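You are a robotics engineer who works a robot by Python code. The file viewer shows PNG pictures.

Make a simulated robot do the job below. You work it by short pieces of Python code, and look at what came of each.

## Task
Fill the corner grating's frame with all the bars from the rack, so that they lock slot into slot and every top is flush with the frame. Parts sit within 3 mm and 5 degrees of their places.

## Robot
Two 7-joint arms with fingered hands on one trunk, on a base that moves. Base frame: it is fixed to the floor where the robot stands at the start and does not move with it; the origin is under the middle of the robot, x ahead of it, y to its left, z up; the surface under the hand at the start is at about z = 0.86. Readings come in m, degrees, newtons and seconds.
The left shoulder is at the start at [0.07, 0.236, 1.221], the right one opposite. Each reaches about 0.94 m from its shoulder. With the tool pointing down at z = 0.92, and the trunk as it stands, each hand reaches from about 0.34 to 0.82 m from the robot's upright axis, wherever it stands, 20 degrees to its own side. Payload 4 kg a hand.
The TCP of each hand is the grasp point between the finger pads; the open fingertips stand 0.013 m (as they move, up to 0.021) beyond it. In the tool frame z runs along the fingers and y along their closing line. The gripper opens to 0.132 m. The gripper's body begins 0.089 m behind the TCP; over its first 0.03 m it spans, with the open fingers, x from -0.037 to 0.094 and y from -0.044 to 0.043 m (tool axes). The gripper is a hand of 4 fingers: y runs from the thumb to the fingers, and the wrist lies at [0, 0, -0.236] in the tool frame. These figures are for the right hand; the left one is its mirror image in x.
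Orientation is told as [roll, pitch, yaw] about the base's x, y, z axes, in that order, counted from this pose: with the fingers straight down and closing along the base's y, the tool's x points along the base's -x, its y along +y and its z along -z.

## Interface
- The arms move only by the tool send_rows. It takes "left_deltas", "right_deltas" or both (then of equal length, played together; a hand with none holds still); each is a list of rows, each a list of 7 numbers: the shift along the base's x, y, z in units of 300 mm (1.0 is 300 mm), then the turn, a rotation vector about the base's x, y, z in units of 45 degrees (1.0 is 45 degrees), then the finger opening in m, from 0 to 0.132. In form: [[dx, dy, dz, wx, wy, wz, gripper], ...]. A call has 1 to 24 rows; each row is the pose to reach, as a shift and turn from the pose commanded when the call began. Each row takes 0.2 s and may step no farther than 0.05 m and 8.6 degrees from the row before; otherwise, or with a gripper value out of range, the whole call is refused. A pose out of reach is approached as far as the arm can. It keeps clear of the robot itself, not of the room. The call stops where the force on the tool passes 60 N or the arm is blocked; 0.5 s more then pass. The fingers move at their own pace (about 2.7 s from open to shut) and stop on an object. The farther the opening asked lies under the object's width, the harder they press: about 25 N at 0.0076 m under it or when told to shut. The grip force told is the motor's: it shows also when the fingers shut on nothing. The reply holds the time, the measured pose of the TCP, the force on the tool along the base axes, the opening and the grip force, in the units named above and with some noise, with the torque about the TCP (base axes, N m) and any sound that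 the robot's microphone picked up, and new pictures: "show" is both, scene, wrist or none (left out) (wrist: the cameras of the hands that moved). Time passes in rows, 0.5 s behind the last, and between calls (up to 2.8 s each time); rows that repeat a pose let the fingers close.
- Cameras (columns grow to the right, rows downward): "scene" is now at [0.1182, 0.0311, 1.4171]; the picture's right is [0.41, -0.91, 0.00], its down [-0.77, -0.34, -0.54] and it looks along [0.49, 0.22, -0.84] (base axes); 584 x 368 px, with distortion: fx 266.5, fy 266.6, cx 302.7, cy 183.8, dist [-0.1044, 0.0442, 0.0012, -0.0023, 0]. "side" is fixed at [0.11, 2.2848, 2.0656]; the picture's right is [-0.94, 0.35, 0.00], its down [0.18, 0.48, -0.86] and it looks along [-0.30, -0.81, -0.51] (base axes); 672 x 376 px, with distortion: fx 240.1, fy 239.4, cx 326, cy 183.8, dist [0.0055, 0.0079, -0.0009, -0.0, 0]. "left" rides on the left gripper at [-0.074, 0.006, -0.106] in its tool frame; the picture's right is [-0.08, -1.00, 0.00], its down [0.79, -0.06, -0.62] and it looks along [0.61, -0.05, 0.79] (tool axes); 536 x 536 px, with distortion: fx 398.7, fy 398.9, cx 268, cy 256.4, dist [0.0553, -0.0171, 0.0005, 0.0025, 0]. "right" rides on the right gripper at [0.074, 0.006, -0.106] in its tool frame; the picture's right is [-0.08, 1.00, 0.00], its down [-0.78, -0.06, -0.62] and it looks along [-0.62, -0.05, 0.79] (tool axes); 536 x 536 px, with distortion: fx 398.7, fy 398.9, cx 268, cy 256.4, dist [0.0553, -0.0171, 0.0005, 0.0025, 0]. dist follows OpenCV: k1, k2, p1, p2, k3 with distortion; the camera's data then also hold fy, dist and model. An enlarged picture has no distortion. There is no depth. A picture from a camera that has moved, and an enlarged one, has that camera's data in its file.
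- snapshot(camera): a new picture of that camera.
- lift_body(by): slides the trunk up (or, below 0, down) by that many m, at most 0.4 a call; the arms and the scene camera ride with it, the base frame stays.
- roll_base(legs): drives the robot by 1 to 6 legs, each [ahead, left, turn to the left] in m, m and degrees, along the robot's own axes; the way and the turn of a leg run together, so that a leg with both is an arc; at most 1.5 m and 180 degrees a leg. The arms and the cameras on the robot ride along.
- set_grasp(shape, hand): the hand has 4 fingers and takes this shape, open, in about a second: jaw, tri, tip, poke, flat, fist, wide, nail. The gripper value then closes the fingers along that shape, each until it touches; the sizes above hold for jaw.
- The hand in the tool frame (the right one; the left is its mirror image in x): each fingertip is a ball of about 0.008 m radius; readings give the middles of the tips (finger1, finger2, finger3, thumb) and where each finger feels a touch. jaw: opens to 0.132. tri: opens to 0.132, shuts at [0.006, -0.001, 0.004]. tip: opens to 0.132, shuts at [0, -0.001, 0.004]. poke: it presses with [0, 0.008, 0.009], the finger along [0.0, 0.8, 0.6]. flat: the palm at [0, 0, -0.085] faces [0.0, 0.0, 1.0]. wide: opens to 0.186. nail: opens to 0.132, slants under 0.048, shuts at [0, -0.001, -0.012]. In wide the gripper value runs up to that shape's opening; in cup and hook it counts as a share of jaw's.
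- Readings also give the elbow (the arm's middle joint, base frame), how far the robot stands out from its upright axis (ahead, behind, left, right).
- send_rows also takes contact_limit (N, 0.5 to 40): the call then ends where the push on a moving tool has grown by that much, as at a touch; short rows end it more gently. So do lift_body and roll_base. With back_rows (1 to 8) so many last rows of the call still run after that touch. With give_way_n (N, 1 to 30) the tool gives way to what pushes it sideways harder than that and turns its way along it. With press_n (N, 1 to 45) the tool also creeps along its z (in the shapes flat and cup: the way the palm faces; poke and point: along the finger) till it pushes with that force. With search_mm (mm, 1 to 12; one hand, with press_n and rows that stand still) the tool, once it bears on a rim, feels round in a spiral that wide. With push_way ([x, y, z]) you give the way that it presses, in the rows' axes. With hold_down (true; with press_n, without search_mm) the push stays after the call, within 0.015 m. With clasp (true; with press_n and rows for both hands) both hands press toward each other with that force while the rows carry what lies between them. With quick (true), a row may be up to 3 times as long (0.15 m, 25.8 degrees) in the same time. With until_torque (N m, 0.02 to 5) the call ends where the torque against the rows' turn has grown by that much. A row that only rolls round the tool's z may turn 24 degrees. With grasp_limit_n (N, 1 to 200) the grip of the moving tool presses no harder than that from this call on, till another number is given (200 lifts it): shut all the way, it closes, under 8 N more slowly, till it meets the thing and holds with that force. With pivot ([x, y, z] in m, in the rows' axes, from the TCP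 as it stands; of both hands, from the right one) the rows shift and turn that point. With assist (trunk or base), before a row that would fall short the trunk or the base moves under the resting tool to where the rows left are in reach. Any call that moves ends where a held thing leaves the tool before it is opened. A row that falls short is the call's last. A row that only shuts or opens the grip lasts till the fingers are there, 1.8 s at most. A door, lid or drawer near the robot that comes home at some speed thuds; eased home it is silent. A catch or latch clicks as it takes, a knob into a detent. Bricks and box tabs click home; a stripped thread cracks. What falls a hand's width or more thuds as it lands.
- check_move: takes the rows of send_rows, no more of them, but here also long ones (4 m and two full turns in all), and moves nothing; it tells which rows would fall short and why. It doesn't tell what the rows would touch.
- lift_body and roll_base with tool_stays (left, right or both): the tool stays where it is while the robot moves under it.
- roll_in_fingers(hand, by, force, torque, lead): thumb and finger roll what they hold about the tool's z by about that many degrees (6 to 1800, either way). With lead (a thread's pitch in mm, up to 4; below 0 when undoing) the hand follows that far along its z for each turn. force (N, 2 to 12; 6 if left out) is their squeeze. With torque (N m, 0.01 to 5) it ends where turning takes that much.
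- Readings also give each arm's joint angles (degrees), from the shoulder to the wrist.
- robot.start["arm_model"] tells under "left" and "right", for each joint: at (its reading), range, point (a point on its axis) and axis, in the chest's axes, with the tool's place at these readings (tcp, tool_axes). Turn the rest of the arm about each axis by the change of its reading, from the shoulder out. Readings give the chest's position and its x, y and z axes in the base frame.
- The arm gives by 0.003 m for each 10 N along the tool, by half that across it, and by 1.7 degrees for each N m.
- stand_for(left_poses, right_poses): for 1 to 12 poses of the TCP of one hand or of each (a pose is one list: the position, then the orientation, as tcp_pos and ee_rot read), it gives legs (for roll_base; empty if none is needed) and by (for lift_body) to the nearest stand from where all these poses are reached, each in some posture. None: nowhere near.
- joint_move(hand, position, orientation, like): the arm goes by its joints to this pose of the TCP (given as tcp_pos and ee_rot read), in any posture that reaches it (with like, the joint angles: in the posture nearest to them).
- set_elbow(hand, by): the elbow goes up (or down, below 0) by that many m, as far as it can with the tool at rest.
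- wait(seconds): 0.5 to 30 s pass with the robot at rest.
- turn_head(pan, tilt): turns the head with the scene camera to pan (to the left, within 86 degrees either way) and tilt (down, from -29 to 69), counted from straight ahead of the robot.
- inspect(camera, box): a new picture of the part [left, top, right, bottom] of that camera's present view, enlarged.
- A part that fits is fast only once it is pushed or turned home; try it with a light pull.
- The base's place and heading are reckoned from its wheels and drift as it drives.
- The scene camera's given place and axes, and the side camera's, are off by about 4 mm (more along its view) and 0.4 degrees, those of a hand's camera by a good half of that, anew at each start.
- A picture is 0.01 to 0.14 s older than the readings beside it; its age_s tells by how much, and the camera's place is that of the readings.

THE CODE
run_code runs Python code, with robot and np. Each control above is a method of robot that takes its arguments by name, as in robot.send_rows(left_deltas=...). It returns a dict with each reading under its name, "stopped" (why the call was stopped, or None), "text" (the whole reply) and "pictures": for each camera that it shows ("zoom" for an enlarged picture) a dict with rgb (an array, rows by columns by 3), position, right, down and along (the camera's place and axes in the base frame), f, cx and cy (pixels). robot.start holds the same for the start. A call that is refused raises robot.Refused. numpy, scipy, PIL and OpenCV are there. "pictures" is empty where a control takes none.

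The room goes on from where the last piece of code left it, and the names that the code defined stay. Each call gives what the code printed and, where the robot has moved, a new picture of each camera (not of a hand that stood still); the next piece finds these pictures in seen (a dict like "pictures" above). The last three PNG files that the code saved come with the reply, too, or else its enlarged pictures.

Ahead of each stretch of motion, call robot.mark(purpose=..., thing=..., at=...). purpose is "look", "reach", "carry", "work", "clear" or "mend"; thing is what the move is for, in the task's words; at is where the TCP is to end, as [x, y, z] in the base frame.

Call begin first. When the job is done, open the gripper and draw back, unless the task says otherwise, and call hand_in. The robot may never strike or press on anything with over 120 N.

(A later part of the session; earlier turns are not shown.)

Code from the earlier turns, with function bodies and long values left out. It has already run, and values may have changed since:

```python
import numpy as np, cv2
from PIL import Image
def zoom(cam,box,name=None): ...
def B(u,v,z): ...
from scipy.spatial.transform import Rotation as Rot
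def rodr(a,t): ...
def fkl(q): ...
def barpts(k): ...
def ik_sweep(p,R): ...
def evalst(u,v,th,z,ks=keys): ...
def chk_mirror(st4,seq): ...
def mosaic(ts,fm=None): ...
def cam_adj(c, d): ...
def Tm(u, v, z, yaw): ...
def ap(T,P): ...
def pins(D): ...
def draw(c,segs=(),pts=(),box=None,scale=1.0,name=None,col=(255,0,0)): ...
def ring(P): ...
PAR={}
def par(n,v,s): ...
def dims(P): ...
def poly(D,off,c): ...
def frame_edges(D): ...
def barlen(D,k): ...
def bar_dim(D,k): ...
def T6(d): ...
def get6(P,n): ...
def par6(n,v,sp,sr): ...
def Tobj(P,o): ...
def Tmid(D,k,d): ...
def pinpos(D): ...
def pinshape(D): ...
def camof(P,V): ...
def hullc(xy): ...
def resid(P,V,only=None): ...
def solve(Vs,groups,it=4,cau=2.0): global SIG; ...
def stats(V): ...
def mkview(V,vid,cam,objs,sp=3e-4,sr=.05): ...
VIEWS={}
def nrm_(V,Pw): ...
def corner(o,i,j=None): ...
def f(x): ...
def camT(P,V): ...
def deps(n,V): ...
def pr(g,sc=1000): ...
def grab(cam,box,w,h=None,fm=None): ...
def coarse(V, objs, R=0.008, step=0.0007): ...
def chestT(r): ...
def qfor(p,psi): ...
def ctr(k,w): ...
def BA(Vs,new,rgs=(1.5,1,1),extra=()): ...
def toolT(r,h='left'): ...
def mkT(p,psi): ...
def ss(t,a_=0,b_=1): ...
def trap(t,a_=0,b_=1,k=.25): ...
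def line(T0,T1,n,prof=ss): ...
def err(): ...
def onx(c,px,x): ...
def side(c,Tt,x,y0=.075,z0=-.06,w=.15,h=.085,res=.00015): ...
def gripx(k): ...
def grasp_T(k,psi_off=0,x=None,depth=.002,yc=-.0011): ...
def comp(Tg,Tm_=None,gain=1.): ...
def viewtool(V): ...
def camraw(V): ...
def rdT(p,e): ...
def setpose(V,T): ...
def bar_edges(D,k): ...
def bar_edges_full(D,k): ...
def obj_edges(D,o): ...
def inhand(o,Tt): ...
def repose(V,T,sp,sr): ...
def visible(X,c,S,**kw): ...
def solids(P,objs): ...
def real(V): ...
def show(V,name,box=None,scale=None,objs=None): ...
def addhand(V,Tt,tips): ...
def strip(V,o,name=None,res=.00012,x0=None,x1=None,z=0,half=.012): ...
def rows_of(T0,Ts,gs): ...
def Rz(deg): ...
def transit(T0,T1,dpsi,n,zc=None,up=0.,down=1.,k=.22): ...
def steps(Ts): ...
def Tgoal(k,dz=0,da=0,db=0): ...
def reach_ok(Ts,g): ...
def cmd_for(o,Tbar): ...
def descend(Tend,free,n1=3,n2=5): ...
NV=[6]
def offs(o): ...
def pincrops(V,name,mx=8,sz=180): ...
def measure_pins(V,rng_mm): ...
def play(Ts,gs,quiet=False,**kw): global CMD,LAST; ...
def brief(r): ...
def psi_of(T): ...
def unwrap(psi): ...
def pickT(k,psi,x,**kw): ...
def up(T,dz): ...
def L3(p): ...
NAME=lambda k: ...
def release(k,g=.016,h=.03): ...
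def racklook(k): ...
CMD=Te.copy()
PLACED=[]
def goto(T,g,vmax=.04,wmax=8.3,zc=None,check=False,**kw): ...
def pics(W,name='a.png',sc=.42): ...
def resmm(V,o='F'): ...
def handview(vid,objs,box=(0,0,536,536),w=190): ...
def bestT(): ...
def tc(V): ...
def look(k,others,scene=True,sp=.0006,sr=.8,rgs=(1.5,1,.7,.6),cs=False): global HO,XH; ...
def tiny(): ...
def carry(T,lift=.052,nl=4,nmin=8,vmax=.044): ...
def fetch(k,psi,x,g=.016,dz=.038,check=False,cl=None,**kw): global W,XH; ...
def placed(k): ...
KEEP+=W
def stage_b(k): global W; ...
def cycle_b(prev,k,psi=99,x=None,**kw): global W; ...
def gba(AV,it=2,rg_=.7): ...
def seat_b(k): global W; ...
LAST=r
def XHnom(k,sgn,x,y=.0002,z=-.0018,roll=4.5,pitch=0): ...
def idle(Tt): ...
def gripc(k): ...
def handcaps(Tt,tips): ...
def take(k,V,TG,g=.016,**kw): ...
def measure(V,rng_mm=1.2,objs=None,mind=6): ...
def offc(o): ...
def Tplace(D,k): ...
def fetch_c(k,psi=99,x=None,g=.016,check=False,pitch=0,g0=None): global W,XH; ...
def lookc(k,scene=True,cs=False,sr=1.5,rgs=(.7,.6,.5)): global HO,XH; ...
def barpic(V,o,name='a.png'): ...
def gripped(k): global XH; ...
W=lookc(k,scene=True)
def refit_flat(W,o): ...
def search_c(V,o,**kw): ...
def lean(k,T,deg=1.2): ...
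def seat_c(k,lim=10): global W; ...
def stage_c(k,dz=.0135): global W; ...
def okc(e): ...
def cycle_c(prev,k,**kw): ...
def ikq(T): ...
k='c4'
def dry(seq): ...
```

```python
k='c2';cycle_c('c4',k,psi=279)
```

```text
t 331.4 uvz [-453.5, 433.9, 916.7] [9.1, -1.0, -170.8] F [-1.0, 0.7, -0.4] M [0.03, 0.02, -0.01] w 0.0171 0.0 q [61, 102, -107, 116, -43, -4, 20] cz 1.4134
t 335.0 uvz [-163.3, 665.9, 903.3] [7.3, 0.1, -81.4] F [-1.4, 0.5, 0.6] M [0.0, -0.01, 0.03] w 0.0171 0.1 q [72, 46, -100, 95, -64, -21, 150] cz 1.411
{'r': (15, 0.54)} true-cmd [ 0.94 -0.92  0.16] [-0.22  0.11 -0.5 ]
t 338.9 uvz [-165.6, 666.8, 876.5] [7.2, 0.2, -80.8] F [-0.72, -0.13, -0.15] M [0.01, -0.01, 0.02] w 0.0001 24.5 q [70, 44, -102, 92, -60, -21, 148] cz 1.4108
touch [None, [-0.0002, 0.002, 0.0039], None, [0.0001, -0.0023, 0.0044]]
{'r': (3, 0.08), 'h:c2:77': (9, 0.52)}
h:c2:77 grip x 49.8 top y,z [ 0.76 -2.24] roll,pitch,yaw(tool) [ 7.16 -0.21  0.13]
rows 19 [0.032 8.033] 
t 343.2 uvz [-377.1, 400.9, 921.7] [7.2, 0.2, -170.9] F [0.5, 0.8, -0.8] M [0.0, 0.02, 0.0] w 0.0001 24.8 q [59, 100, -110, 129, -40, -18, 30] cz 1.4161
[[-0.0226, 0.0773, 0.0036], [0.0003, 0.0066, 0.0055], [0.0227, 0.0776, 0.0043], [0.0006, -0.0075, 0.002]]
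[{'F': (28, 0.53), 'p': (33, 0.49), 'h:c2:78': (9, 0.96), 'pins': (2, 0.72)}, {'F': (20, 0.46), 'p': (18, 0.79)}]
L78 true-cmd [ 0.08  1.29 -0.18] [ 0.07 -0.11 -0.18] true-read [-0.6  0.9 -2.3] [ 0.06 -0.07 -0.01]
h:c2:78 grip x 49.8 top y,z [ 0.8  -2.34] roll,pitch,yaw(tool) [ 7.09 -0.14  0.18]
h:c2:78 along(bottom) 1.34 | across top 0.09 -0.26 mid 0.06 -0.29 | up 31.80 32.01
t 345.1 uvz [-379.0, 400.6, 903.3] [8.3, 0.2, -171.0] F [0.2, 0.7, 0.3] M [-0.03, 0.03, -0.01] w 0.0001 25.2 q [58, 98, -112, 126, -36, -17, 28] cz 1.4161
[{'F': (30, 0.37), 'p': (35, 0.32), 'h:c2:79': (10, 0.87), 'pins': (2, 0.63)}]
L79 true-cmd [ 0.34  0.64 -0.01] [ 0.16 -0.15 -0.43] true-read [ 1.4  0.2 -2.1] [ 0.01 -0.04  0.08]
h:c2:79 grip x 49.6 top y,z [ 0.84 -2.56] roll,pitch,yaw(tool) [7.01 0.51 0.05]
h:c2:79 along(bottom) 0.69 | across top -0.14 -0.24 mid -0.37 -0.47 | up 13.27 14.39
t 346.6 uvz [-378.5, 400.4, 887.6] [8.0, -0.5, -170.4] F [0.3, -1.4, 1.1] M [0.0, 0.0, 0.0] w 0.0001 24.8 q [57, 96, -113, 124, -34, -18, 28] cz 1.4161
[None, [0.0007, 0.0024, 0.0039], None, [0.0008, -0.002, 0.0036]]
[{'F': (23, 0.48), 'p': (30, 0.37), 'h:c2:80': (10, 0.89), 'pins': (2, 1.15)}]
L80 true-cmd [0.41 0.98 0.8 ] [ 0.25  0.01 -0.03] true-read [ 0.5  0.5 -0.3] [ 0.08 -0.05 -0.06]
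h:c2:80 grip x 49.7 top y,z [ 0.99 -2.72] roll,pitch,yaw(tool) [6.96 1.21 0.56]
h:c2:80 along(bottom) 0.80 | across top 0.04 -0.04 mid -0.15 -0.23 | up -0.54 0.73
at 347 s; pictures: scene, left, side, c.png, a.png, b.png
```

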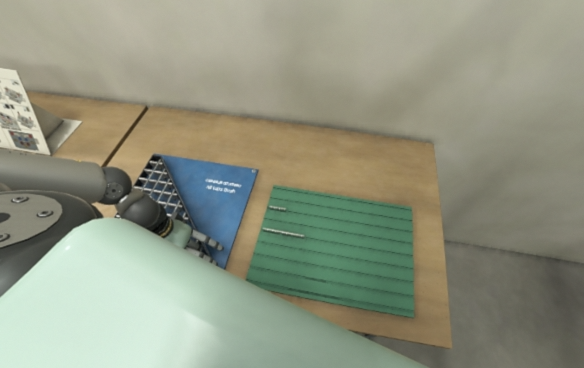

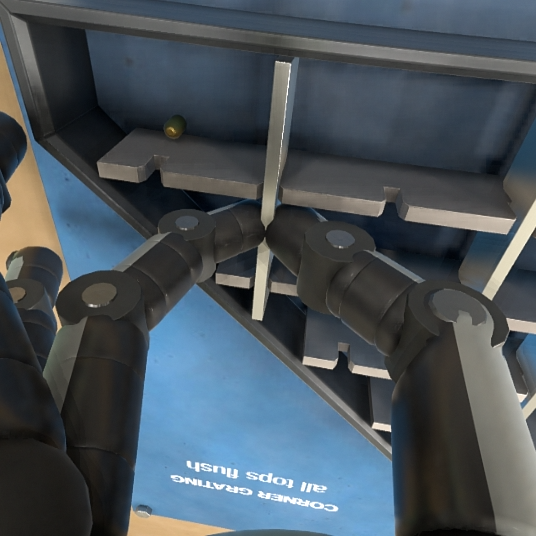

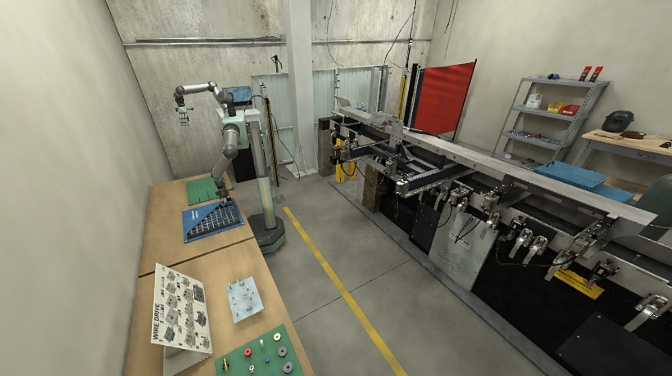

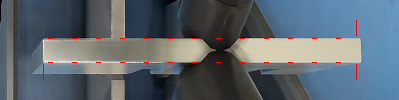

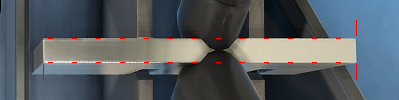

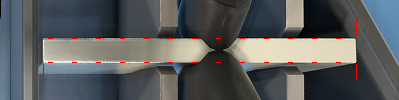

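```python
tiny();release('c2')
k='c1';e=fetch_c(k,psi=279,x=.0205);barpic(W[0],HO,'c.png');assert np.abs(e[:,:2]).max()<6 and e[:2,2].min()>22.5
e=stage_c(k)
```

```text
t 349.2 uvz [-379.1, 400.8, 917.7] [8.0, -0.4, -170.4] F [-0.2, 0.0, -0.7] M [0.0, -0.05, -0.03] w 0.0179 0.0 q [58, 100, -109, 128, -40, -17, 30] cz 1.4161
t 352.8 uvz [-174.1, 589.7, 903.5] [7.5, 0.1, -81.1] F [-0.3, 0.2, -0.1] M [-0.06, -0.05, -0.01] w 0.0179 0.0 q [66, 52, -97, 110, -67, -30, 157] cz 1.4137
{'r': (12, 0.47)} true-cmd [-0.28 -0.3   0.59] [-0.02  0.11 -0.2 ]
t 355.7 uvz [-173.0, 590.3, 877.0] [7.4, 0.1, -81.1] F [-0.23, 0.05, 0.37] M [-0.02, -0.01, -0.01] w 0.0007 25.1 q [64, 50, -100, 106, -62, -30, 154] cz 1.4162
touch [None, [0.0004, 0.0009, 0.0041], None, [-0.0003, -0.0023, 0.0033]]
{'r': (3, 0.24), 'h:c1:82': (6, 0.65)}
h:c1:82 grip x 20.2 top y,z [-0.19 -1.92] roll,pitch,yaw(tool) [ 7.4  -0.08 -0.26]
rows 19 [0.026 8.04 ] 
t 359.9 uvz [-340.2, 372.0, 921.0] [7.2, 0.6, -171.0] F [-0.2, -0.3, -0.3] M [-0.01, 0.04, 0.01] w 0.0007 25.0 q [54, 98, -110, 135, -37, -26, 32] cz 1.4126
[[-0.0232, 0.0806, 0.0031], [-0.0002, 0.0054, 0.005], [0.0235, 0.0865, -0.0003], [-0.0001, -0.0098, 0.0024]]
[{'F': (34, 0.57), 'p': (16, 0.7), 'h:c1:83': (6, 0.94)}, {'F': (15, 0.64), 'p': (6, 0.62)}]
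L83 true-cmd [ 1.03  0.94 -0.24] [0.51 0.1  0.23] true-read [ 0.5  0.1 -1.2] [ 0.01 -0.11  0.11]
h:c1:83 grip x 20.3 top y,z [-0.19 -1.88] roll,pitch,yaw(tool) [ 7.36  0.09 -0.34]
h:c1:83 along(bottom) 1.08 | across top -1.16 -0.87 mid -1.15 -0.86 | up 31.47 32.09
t 361.7 uvz [-341.7, 370.9, 902.8] [8.6, -0.5, -171.5] F [-0.2, 0.2, -0.2] M [-0.02, 0.04, -0.01] w 0.0008 24.7 q [53, 96, -111, 132, -34, -24, 31] cz 1.4126
[{'F': (36, 0.54), 'p': (15, 0.77), 'h:c1:84': (6, 0.93)}]
L84 true-cmd [0.26 0.88 0.48] [ 0.08  0.15 -0.06] true-read [ 0.5  1.  -0.5] [ 0.02  0.09 -0.01]
h:c1:84 grip x 20.4 top y,z [-0.17 -1.92] roll,pitch,yaw(tool) [7.34 0.56 0.13]
h:c1:84 along(bottom) 0.71 | across top 0.71 0.06 mid 0.51 -0.15 | up 14.22 14.29
at 362 s; pictures: scene, left, side, c.png, a.png
```

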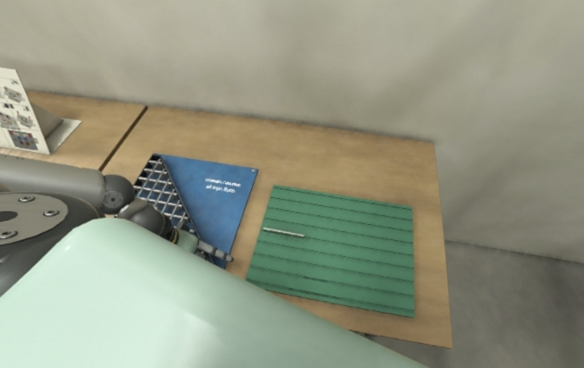

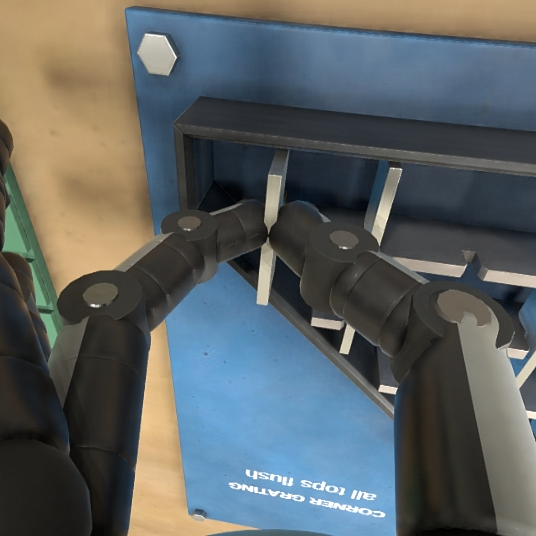

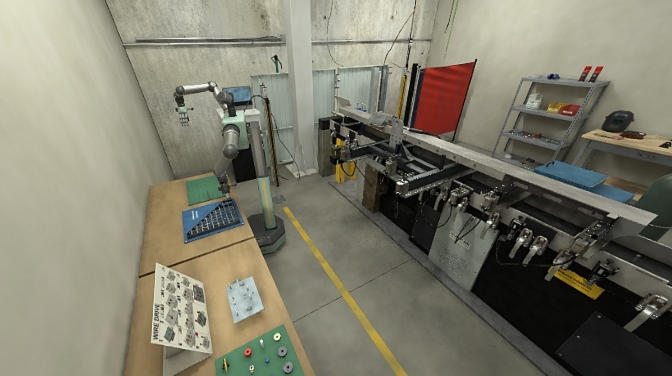

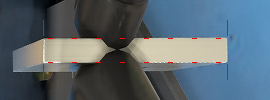

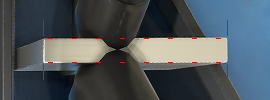

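```python
Te=cmd_for(HO,Tgoal(k,-.0008,db=-.0006))
r=play(descend(Te,.002,2,4),0.0,contact_limit=10);print(r.get('left_touch'))
W=lookc(k,scene=False);e=offc(HO);im=barpic(W[0],HO)
```

```text
t 363.3 uvz [-340.2, 370.7, 888.7] [7.3, -0.5, -170.9] F [3.0, 1.0, 0.4] M [-0.02, -0.02, 0.03] w 0.0008 24.8 q [52, 93, -112, 130, -32, -26, 31] cz 1.4128
[None, [0.0004, 0.0006, 0.0036], None, [0.0004, -0.0033, 0.0033]]
[{'F': (31, 0.63), 'p': (16, 0.72), 'h:c1:85': (6, 1.02)}]
L85 true-cmd [0.35 1.57 0.62] [ 0.15  0.19 -0.26] true-read [-0.5  0.7 -1.3] [ 0.    0.   -0.06]
h:c1:85 grip x 20.3 top y,z [-0.11 -1.92] roll,pitch,yaw(tool) [ 7.3   2.54 -0.06]
h:c1:85 along(bottom) 0.86 | across top -0.19 -0.08 mid -0.19 -0.08 | up -1.37 0.46
at 363 s; pictures: scene, left, side, a.png
```

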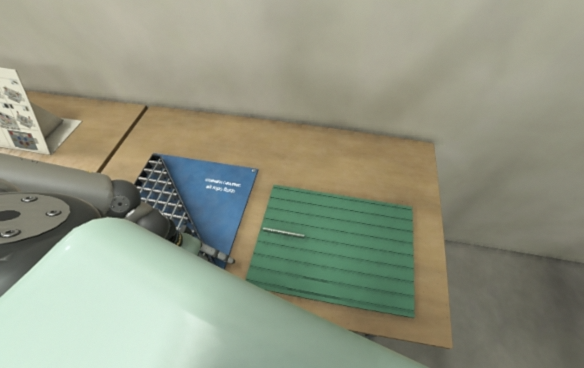

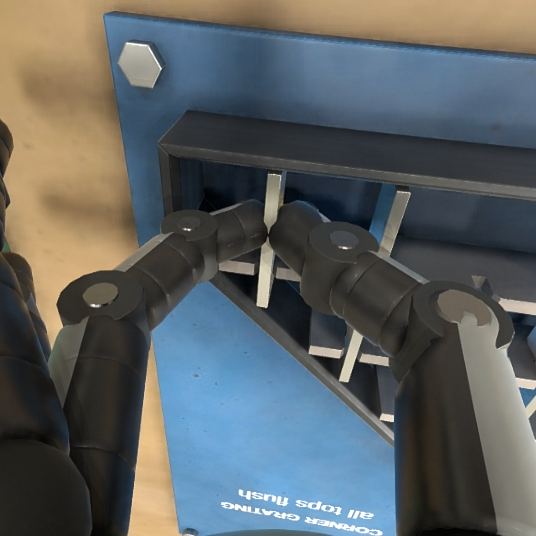

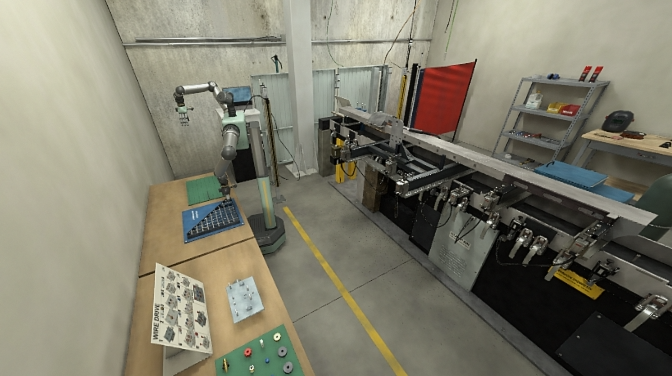

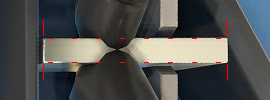

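```python
release('c1',g=.0115,h=.032)
for o_ in('p:c1','p:c2'):par6(o_,np.zeros(6),.001,3)
def plook(objs_free,scene=False):
    NV[0]+=1;V=handview('L%d'%NV[0],['F']+PLACED);addhand(V,bestT(),LAST['left_fingertips'])
    for rg_ in(2,1.2,.8):measure(V,rg_);solve([V],[V['id']],it=2)
    for rg_ in(1.5,1,.6):measure(V,rg_,mind=4);solve([V],[V['id']]+objs_free,it=2)
    KEEP.append(V);print(stats(V));return V
V=plook(['p:c1','p:c2'])
for o_ in('p:c1','p:c2'):e=offc(o_)
im=show(V,None,scale=1.0,box=(380,230,1230,900));Image.fromarray(np.clip(im*1.25,0,255).astype(np.uint8)).save('a.png')
```

```text
t 365.8 uvz [-341.2, 368.1, 918.8] [7.3, -0.5, -171.0] F [-0.4, 0.2, -0.8] M [-0.01, -0.03, 0.04] w 0.0102 0.1 q [53, 98, -108, 135, -38, -25, 34] cz 1.4126
{'F': (42, 0.3), 'p': (25, 0.94)}
p:c1 along(bottom) 0.26 | across top 0.24 0.24 mid 0.16 0.17 | up -0.80 1.48
p:c2 along(bottom) 0.07 | across top 0.26 -0.15 mid 0.39 -0.03 | up 0.35 0.23
at 366 s; pictures: scene, left, side, a.png
```

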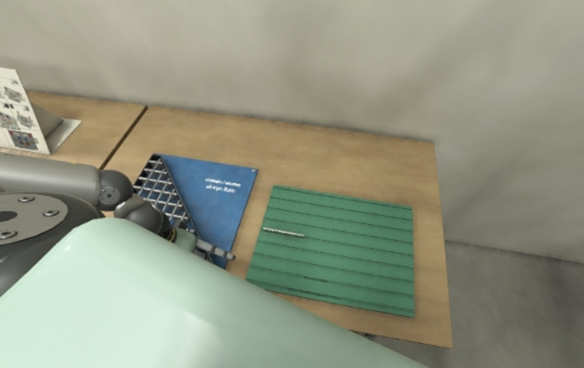

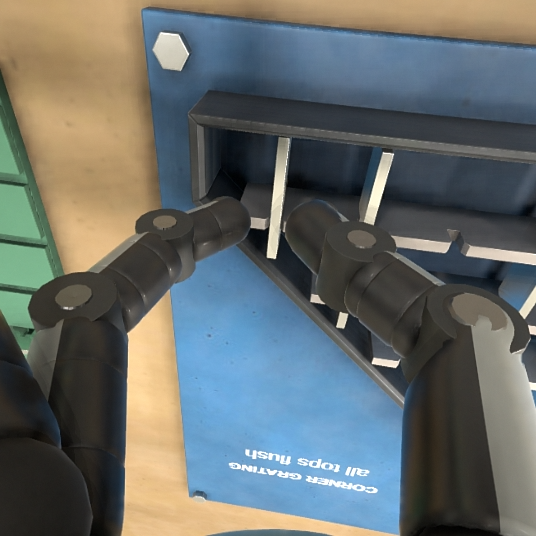

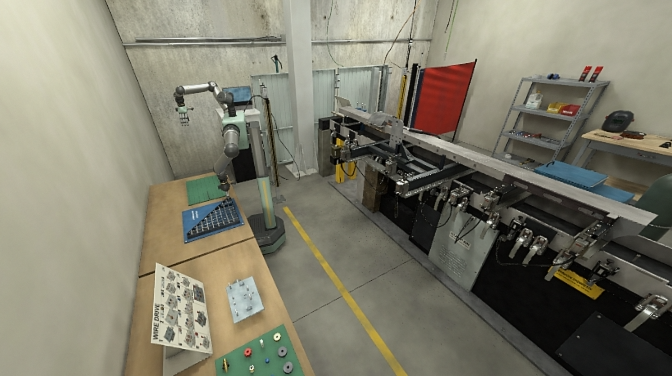

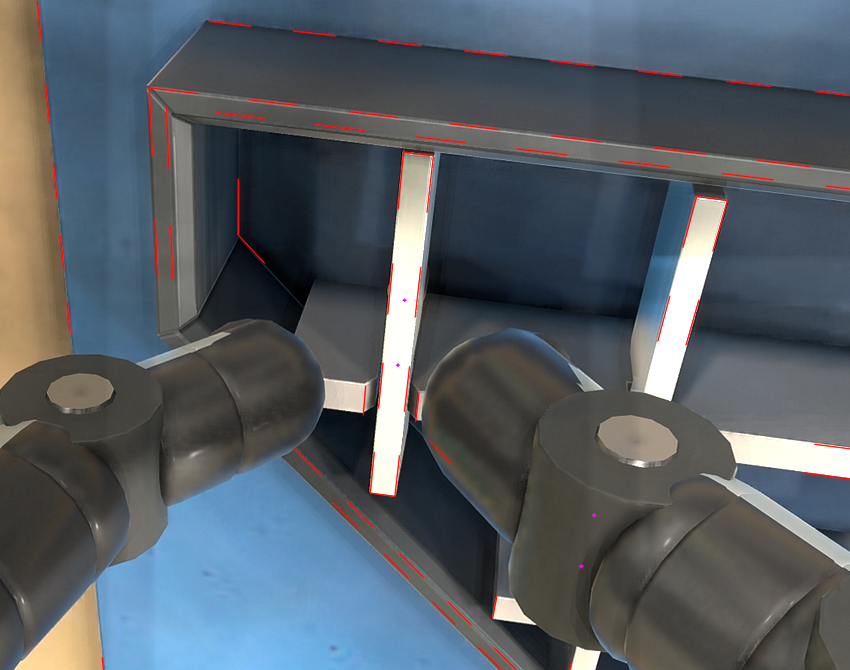

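```python
k='c3';cycle_c(None,k,psi=99)
```

```text
t 369.4 uvz [-137.4, 512.5, 904.9] [7.7, 0.2, 98.9] F [0.1, 0.0, 0.0] M [0.0, 0.0, 0.03] w 0.0141 0.0 q [72, 45, -105, 111, -69, -14, -13] cz 1.4125
{'r': (11, 0.34)} true-cmd [ 0.27 -0.28  1.12] [-0.2  -0.2  -0.24]
t 372.2 uvz [-136.8, 512.3, 876.8] [7.1, 0.1, 99.0] F [0.43, 0.15, 0.22] M [0.01, 0.01, -0.06] w 0.0001 25.6 q [69, 44, -106, 107, -66, -16, -16] cz 1.4125
touch [None, [0.0002, 0.0025, 0.0039], None, [0.0004, -0.003, 0.0041]]
{'h:c3:88': (11, 0.62)}
h:c3:88 grip x 58.1 top y,z [ 0.42 -2.51] roll,pitch,yaw(tool) [ 7.09 -0.08 -0.1 ]
rows 19 [0.028 8.03 ] 
t 376.3 uvz [-413.4, 409.0, 919.4] [6.9, 0.4, 9.1] F [-0.2, 0.2, -0.3] M [0.0, 0.0, 0.01] w 0.0001 25.3 q [70, 95, -116, 129, -55, -31, -139] cz 1.4144
[[-0.0232, 0.0834, 0.0016], [0.0002, 0.0061, 0.0056], [0.0227, 0.0787, 0.003], [-0.0003, -0.0085, 0.0023]]
[{'F': (15, 0.78), 'p': (68, 0.87), 'h:c3:89': (11, 0.77)}, {'F': (29, 0.85), 'p': (39, 0.74), 'h:c3:89': (4, 1.39)}]
L89 true-cmd [ 0.54 -0.79  0.26] [-0.18 -0.2   0.08] true-read [ 0.6 -1.2  0.3] [ 0.13 -0.01  0.02]
h:c3:89 grip x 57.6 top y,z [ 0.42 -2.69] roll,pitch,yaw(tool) [7.2  0.25 0.  ]
h:c3:89 along(bottom) -0.53 | across top -0.54 -0.54 mid -0.60 -0.60 | up 32.96 31.86
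t 378.2 uvz [-412.9, 409.9, 900.3] [8.5, -0.3, 8.8] F [0.4, -0.7, -1.1] M [-0.01, -0.03, 0.0] w 0.0001 25.0 q [67, 91, -118, 127, -52, -34, -139] cz 1.4144
[{'F': (14, 0.67), 'p': (60, 0.8), 'h:c3:90': (11, 0.39)}]
L90 true-cmd [ 0.18 -0.5   0.11] [ 0.01 -0.16 -0.24] true-read [-0.6 -1.4  0.3] [ 0.13 -0.05 -0.  ]
h:c3:90 grip x 57.6 top y,z [ 0.47 -2.71] roll,pitch,yaw(tool) [7.18 0.45 0.12]
h:c3:90 along(bottom) 0.38 | across top 0.51 -0.39 mid 0.73 -0.17 | up 13.41 13.37
t 379.7 uvz [-412.7, 409.1, 887.3] [8.5, -0.2, 9.3] F [0.0, -0.9, 1.2] M [0.05, -0.02, -0.01] w 0.0001 25.1 q [66, 89, -119, 125, -49, -34, -139] cz 1.4145
[None, [0.0003, 0.0016, 0.0046], [0.023, 0.0768, 0.0111], [0.0001, -0.0018, 0.0036]]
[{'F': (15, 0.38), 'p': (48, 0.78), 'h:c3:91': (11, 0.41)}]
L91 true-cmd [-0.12 -0.65  1.04] [-0.16 -0.14 -0.17] true-read [-1. -1.  0.] [ 0.09 -0.1  -0.02]
h:c3:91 grip x 57.6 top y,z [ 0.43 -2.72] roll,pitch,yaw(tool) [7.13 0.07 0.15]
h:c3:91 along(bottom) 0.15 | across top 0.24 0.26 mid 0.46 0.48 | up -0.08 0.37
at 380 s; pictures: scene, left, side, c.png, a.png, b.png
```

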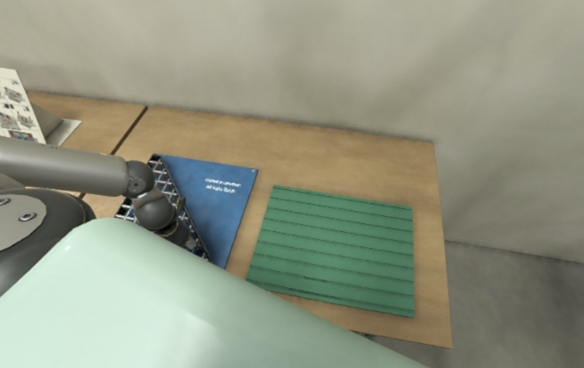

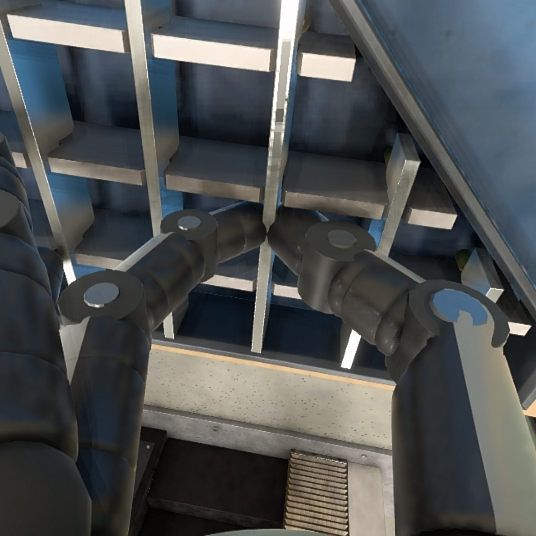

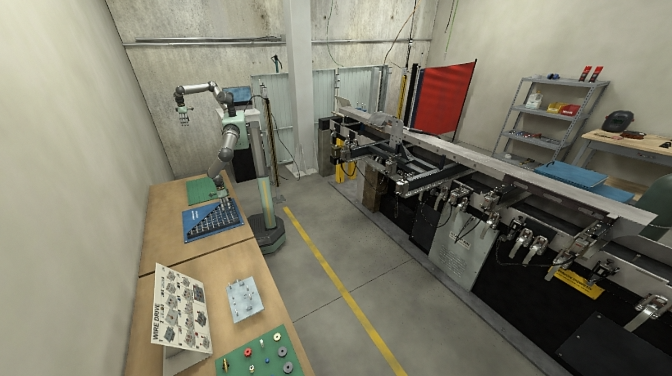

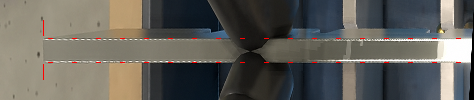

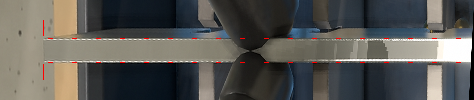

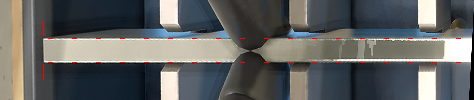

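```python
Tf=mkT(B(-0.50,0.645,1.10),14);print(ikq(Tf))
n=15;H_=transit(CMD,Tf,unwrap(psi_of(Tf))-unwrap(psi_of(CMD)),n-3,k=.3);Ts=[CMD.copy() for _ in range(3)]+H_
for i,X in enumerate(Ts):X[2,3]=CMD[2,3]+(Tf[2,3]-CMD[2,3])*trap((i+1)/n,k=.2)
Ts=[CMD.copy()]*2+Ts;gs=[.016 if X[2,3]<CMD[2,3]+.055 else .132 for X in Ts];print(steps(Ts),[round(X[2,3]-CMD[2,3],3) for X in Ts[:8]],[round(np.linalg.norm(X[:2,3]-CMD[:2,3]),3) for X in Ts[:8]])
if reach_ok(Ts,gs):
    robot.mark(purpose='clear',thing='finished grating',at=L3(Tf[:3,3]))
    r=play(Ts,gs);placed('c3')
    NV[0]+=1;VF=handview('L%d'%NV[0],['F']+PLACED,box=(0,0,536,400),w=134);addhand(VF,bestT(),LAST['left_fingertips'])
    Image.fromarray(cv2.resize(VF['rgb'],None,fx=.6,fy=.6,interpolation=cv2.INTER_AREA)).save('a.png')
```

```text
(array([ 129.,   81., -135.,   89.,  -83.,    5., -156.]), 1)
(np.float64(0.034836630317650344), np.float64(1.1503966990377725)) [np.float64(0.0), np.float64(0.0), np.float64(0.003), np.float64(0.012), np.float64(0.027), np.float64(0.045), np.float64(0.062), np.float64(0.08)] [np.float64(0.0), np.float64(0.0), np.float64(0.0), np.float64(0.0), np.float64(0.0), np.float64(0.004), np.float64(0.017), np.float64(0.037)]
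t 387.4 uvz [-500.9, 645.5, 1100.2] [-0.1, 0.4, 13.7] F [-0.8, 0.0, 0.9] M [0.01, -0.01, -0.02] w 0.1316 0.1 q [-25, 120, -7, 96, -52, 23, -143] cz 1.4171
at 387 s; pictures: scene, left, side, a.png
```

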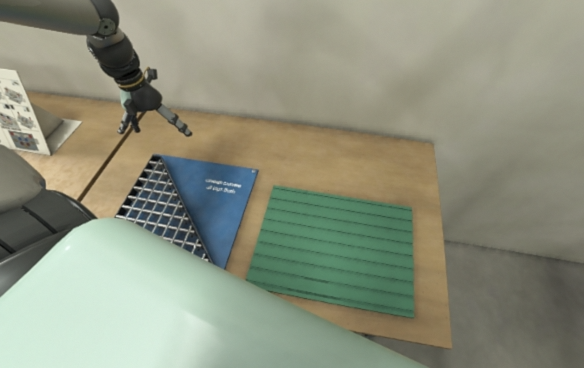

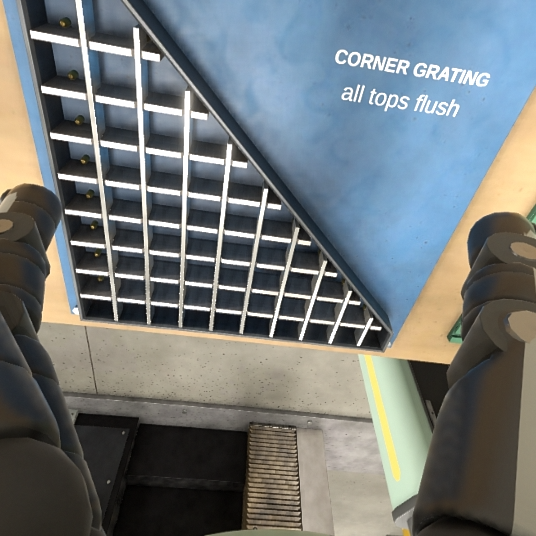

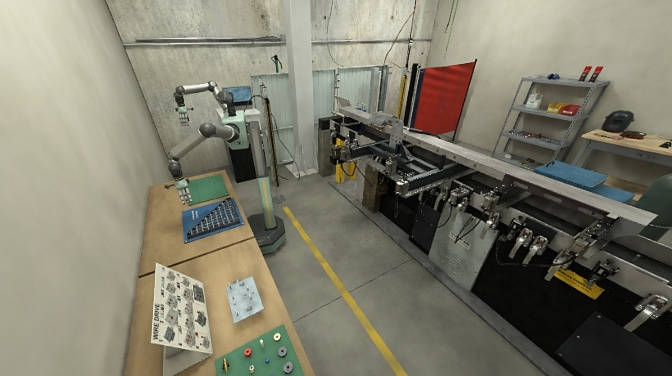

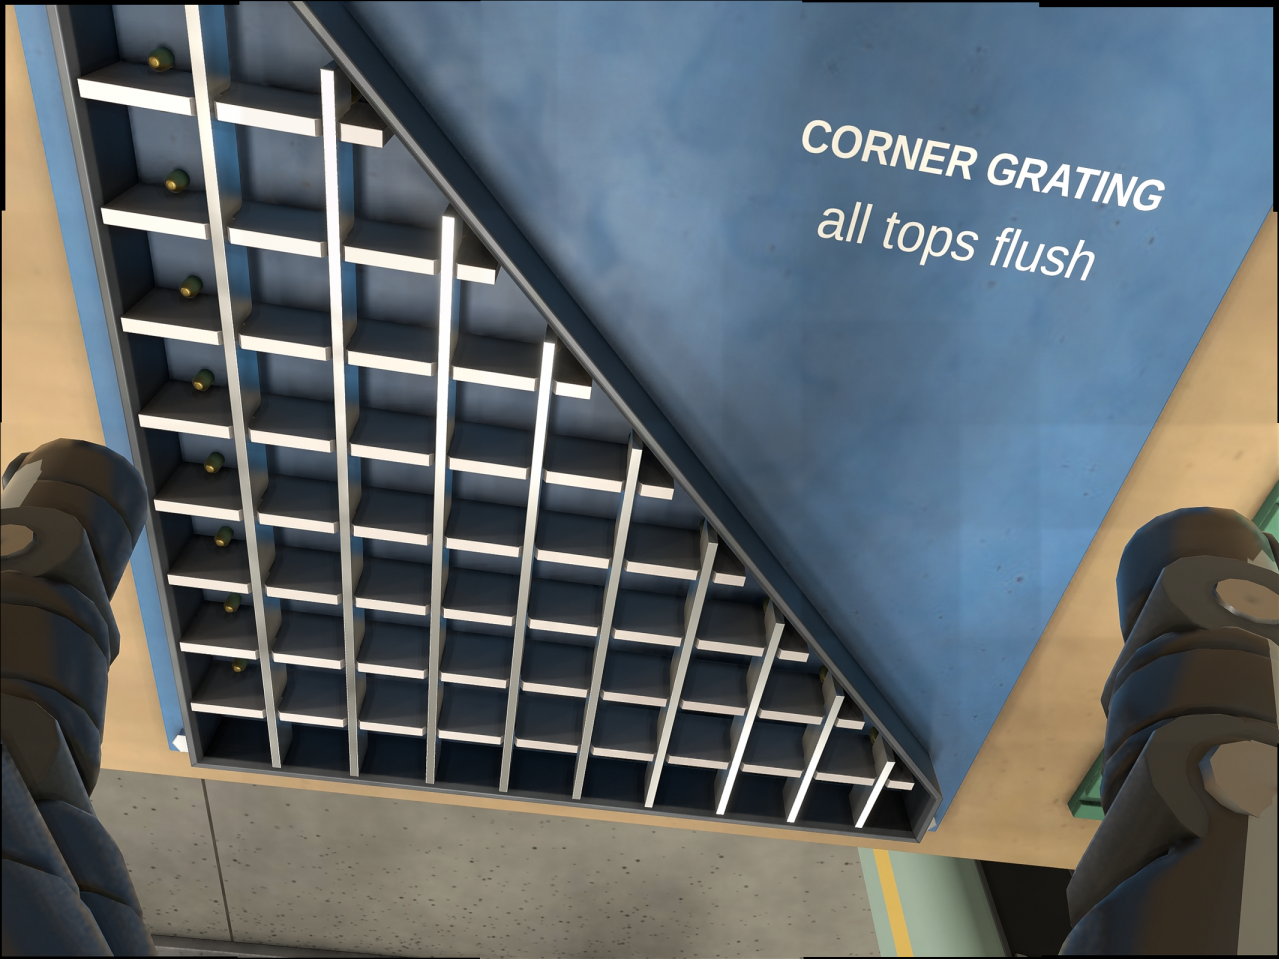

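```python
VSF=mkview(grab('scene',[105,142,262,280],96,60),'SF','scene',['F']+PLACED,.0015,.07)
V86=VIEWS['L86']
for o_ in PLACED:
    old=get6(PAR,o_);par6(o_,np.zeros(6),.002,2);par(o_+'.r',0,.02)
    for ch,x in zip('xyzrst',old):PAR[o_+'.'+ch]=x
for U in(VF,VSF):
    coarse(U,['F']+PLACED,R=.0045,step=.0005)
    for rg_ in(2,1.2):measure(U,rg_);solve([U],[U['id']],it=2)
for rg_ in(1.5,1,.7):
    for U in(VF,VSF,V86):measure(U,rg_,mind=4)
    solve([VF,VSF,V86],[VF['id'],'SF','L86']+PLACED,it=2)
print(stats(VF),stats(VSF),stats(V86),len(PLACED))
for o_ in sorted(PLACED):
    kk=o_[2:];L=barlen(dims(PAR),kk);X=np.linalg.inv(Tgoal(kk))@Tobj(PAR,o_);Pn=np.array([[0,0,0],[L,0,0]]);e=(ap(X,Pn)-Pn)*1e3
    print(kk,'along %.1f across %.1f %.1f up %.1f %.1f pitch %.1f (sd %.1f) yaw %.1f'%(e[:,0].mean(),e[0,1],e[1,1],e[0,2],e[1,2],np.degrees(PAR[o_+'.s']),np.degrees(SIG[o_+'.s']),np.degrees(PAR[o_+'.t'])))
Image.fromarray(VSF['rgb']).save('a.png')
z=zoom('left',[310,265,400,355]);zs_=zoom('side',[175,185,255,245]);Image.fromarray(np.hstack([z['rgb'],cv2.resize(zs_['rgb'],(958,536))[:,150:800]])).save('b.png')
```

```text
{'F': (98, 0.48), 'p': (364, 0.19), 'pins': (14, 0.67)} {'F': (82, 0.33), 'p': (269, 0.45), 'pins': (14, 0.26)} {'F': (42, 0.26), 'p': (26, 0.36)} 18
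b1 along -0.2 across -0.0 -0.1 up 0.3 0.2 pitch 0.0 (sd 0.6) yaw -0.0
b2 along -0.4 across 0.1 -0.0 up -0.0 0.2 pitch -0.1 (sd 0.2) yaw -0.1
b3 along -0.5 across -0.2 -0.3 up -0.0 0.1 pitch -0.1 (sd 0.1) yaw -0.0
b4 along -0.5 across 0.1 0.0 up -0.1 0.2 pitch -0.1 (sd 0.1) yaw -0.0
b5 along -0.6 across -0.0 -0.2 up -0.1 0.2 pitch -0.1 (sd 0.1) yaw -0.1
b6 along -0.6 across -0.2 -0.2 up -0.2 0.2 pitch -0.1 (sd 0.0) yaw -0.0
b7 along -0.6 across 0.1 0.1 up -0.2 0.1 pitch -0.1 (sd 0.0) yaw 0.0
b8 along -0.6 across -0.0 0.1 up -0.0 0.1 pitch -0.0 (sd 0.0) yaw 0.0
b9 along -0.6 across -0.2 -0.1 up -0.3 0.2 pitch -0.1 (sd 0.0) yaw 0.0
c1 along -0.3 across 0.4 0.4 up -1.7 0.9 pitch -2.8 (sd 0.3) yaw 0.0
c2 along 0.2 across 0.5 -0.3 up 0.2 -0.0 pitch 0.1 (sd 0.2) yaw -0.5
c3 along 0.5 across 0.5 0.4 up 0.1 -0.1 pitch 0.1 (sd 0.2) yaw -0.1
c4 along 0.1 across 0.5 0.5 up -0.2 -0.1 pitch -0.0 (sd 0.1) yaw -0.0
c5 along 0.5 across 0.5 0.5 up -0.2 -0.0 pitch -0.0 (sd 0.1) yaw -0.0
c6 along 0.1 across 0.4 0.3 up -0.1 -0.1 pitch -0.0 (sd 0.1) yaw -0.0
c7 along 0.4 across -0.1 -0.3 up -0.1 -0.0 pitch -0.0 (sd 0.1) yaw -0.0
c8 along 0.0 across -0.2 -0.3 up -0.2 -0.0 pitch -0.0 (sd 0.1) yaw -0.0
c9 along 0.8 across 0.1 0.4 up 0.2 -0.3 pitch 0.1 (sd 0.1) yaw 0.0
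at 387 s; pictures: a.png, b.png
```

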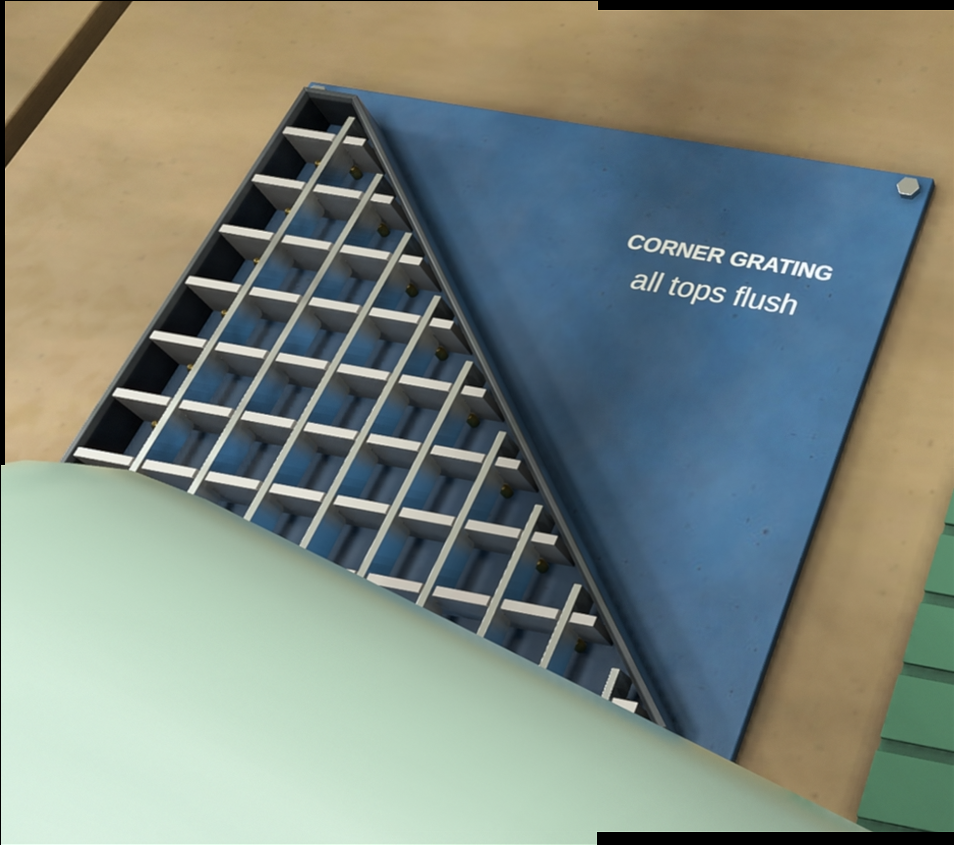

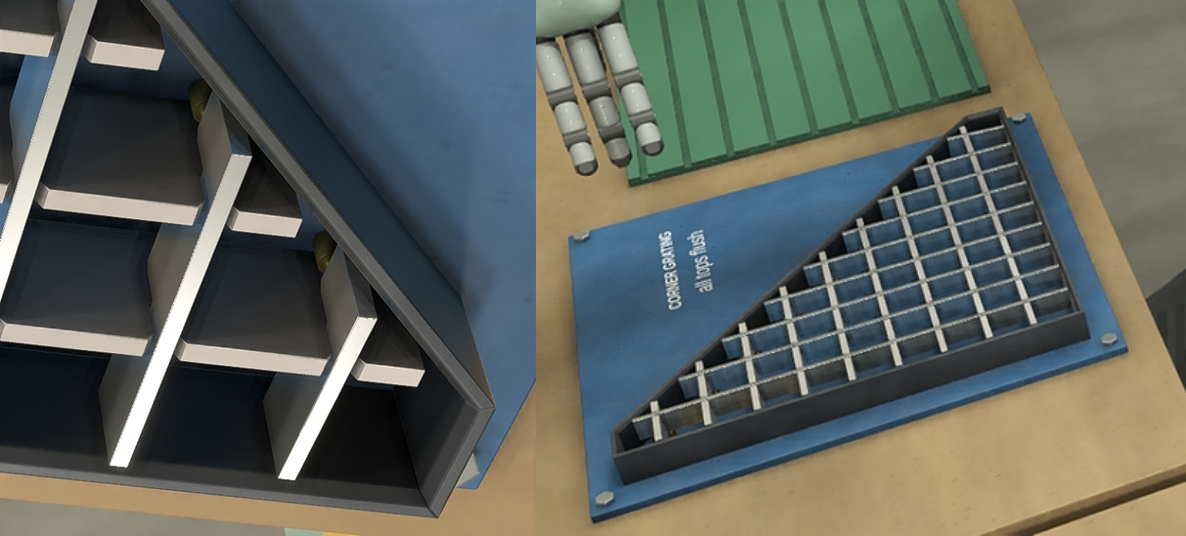

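```python
Z=dict(z);c=camof(PAR,VF)
for n_ in('position','right','down','along'):Z[n_]=c[n_]
ims=[]
for roll in(-4,0,4):
    d=get6(PAR,'p:c1');d[3]=np.radians(roll);D_=dims(PAR);T=Tobj(PAR,'F')@Tplace(D_,'c1')@Tmid(D_,'c1',d);E=ap(T,bar_edges_full(D_,'c1'))
    Zb=dict(Z);Zb['rgb']=np.clip(255*(Z['rgb']/255.)**.6,0,255).astype(np.uint8)
    ims.append(draw(Zb,[(p+(q-p)*.55,q) for p,q in E[4:]],box=(235,225,405,495),scale=2))
ims.append(draw(Zb,box=(235,225,405,495),scale=2))
Image.fromarray(np.hstack(ims)).save('a.png')
```

```text
at 387 s; pictures: a.png
```

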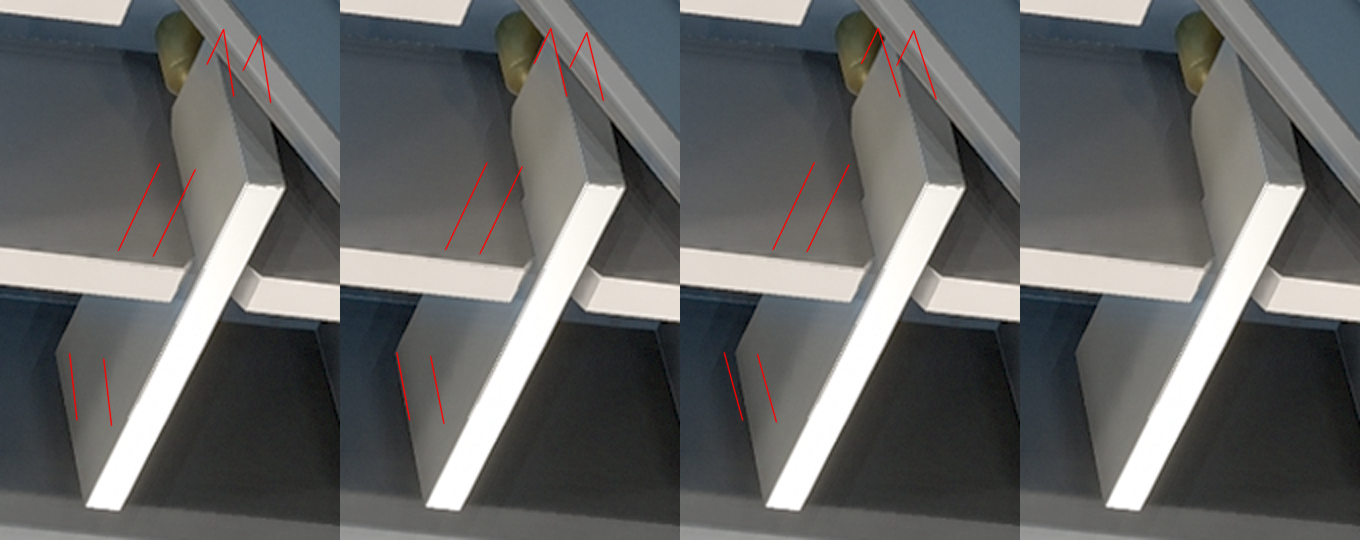

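Request:
hand_in()

```text
Handed in.
```

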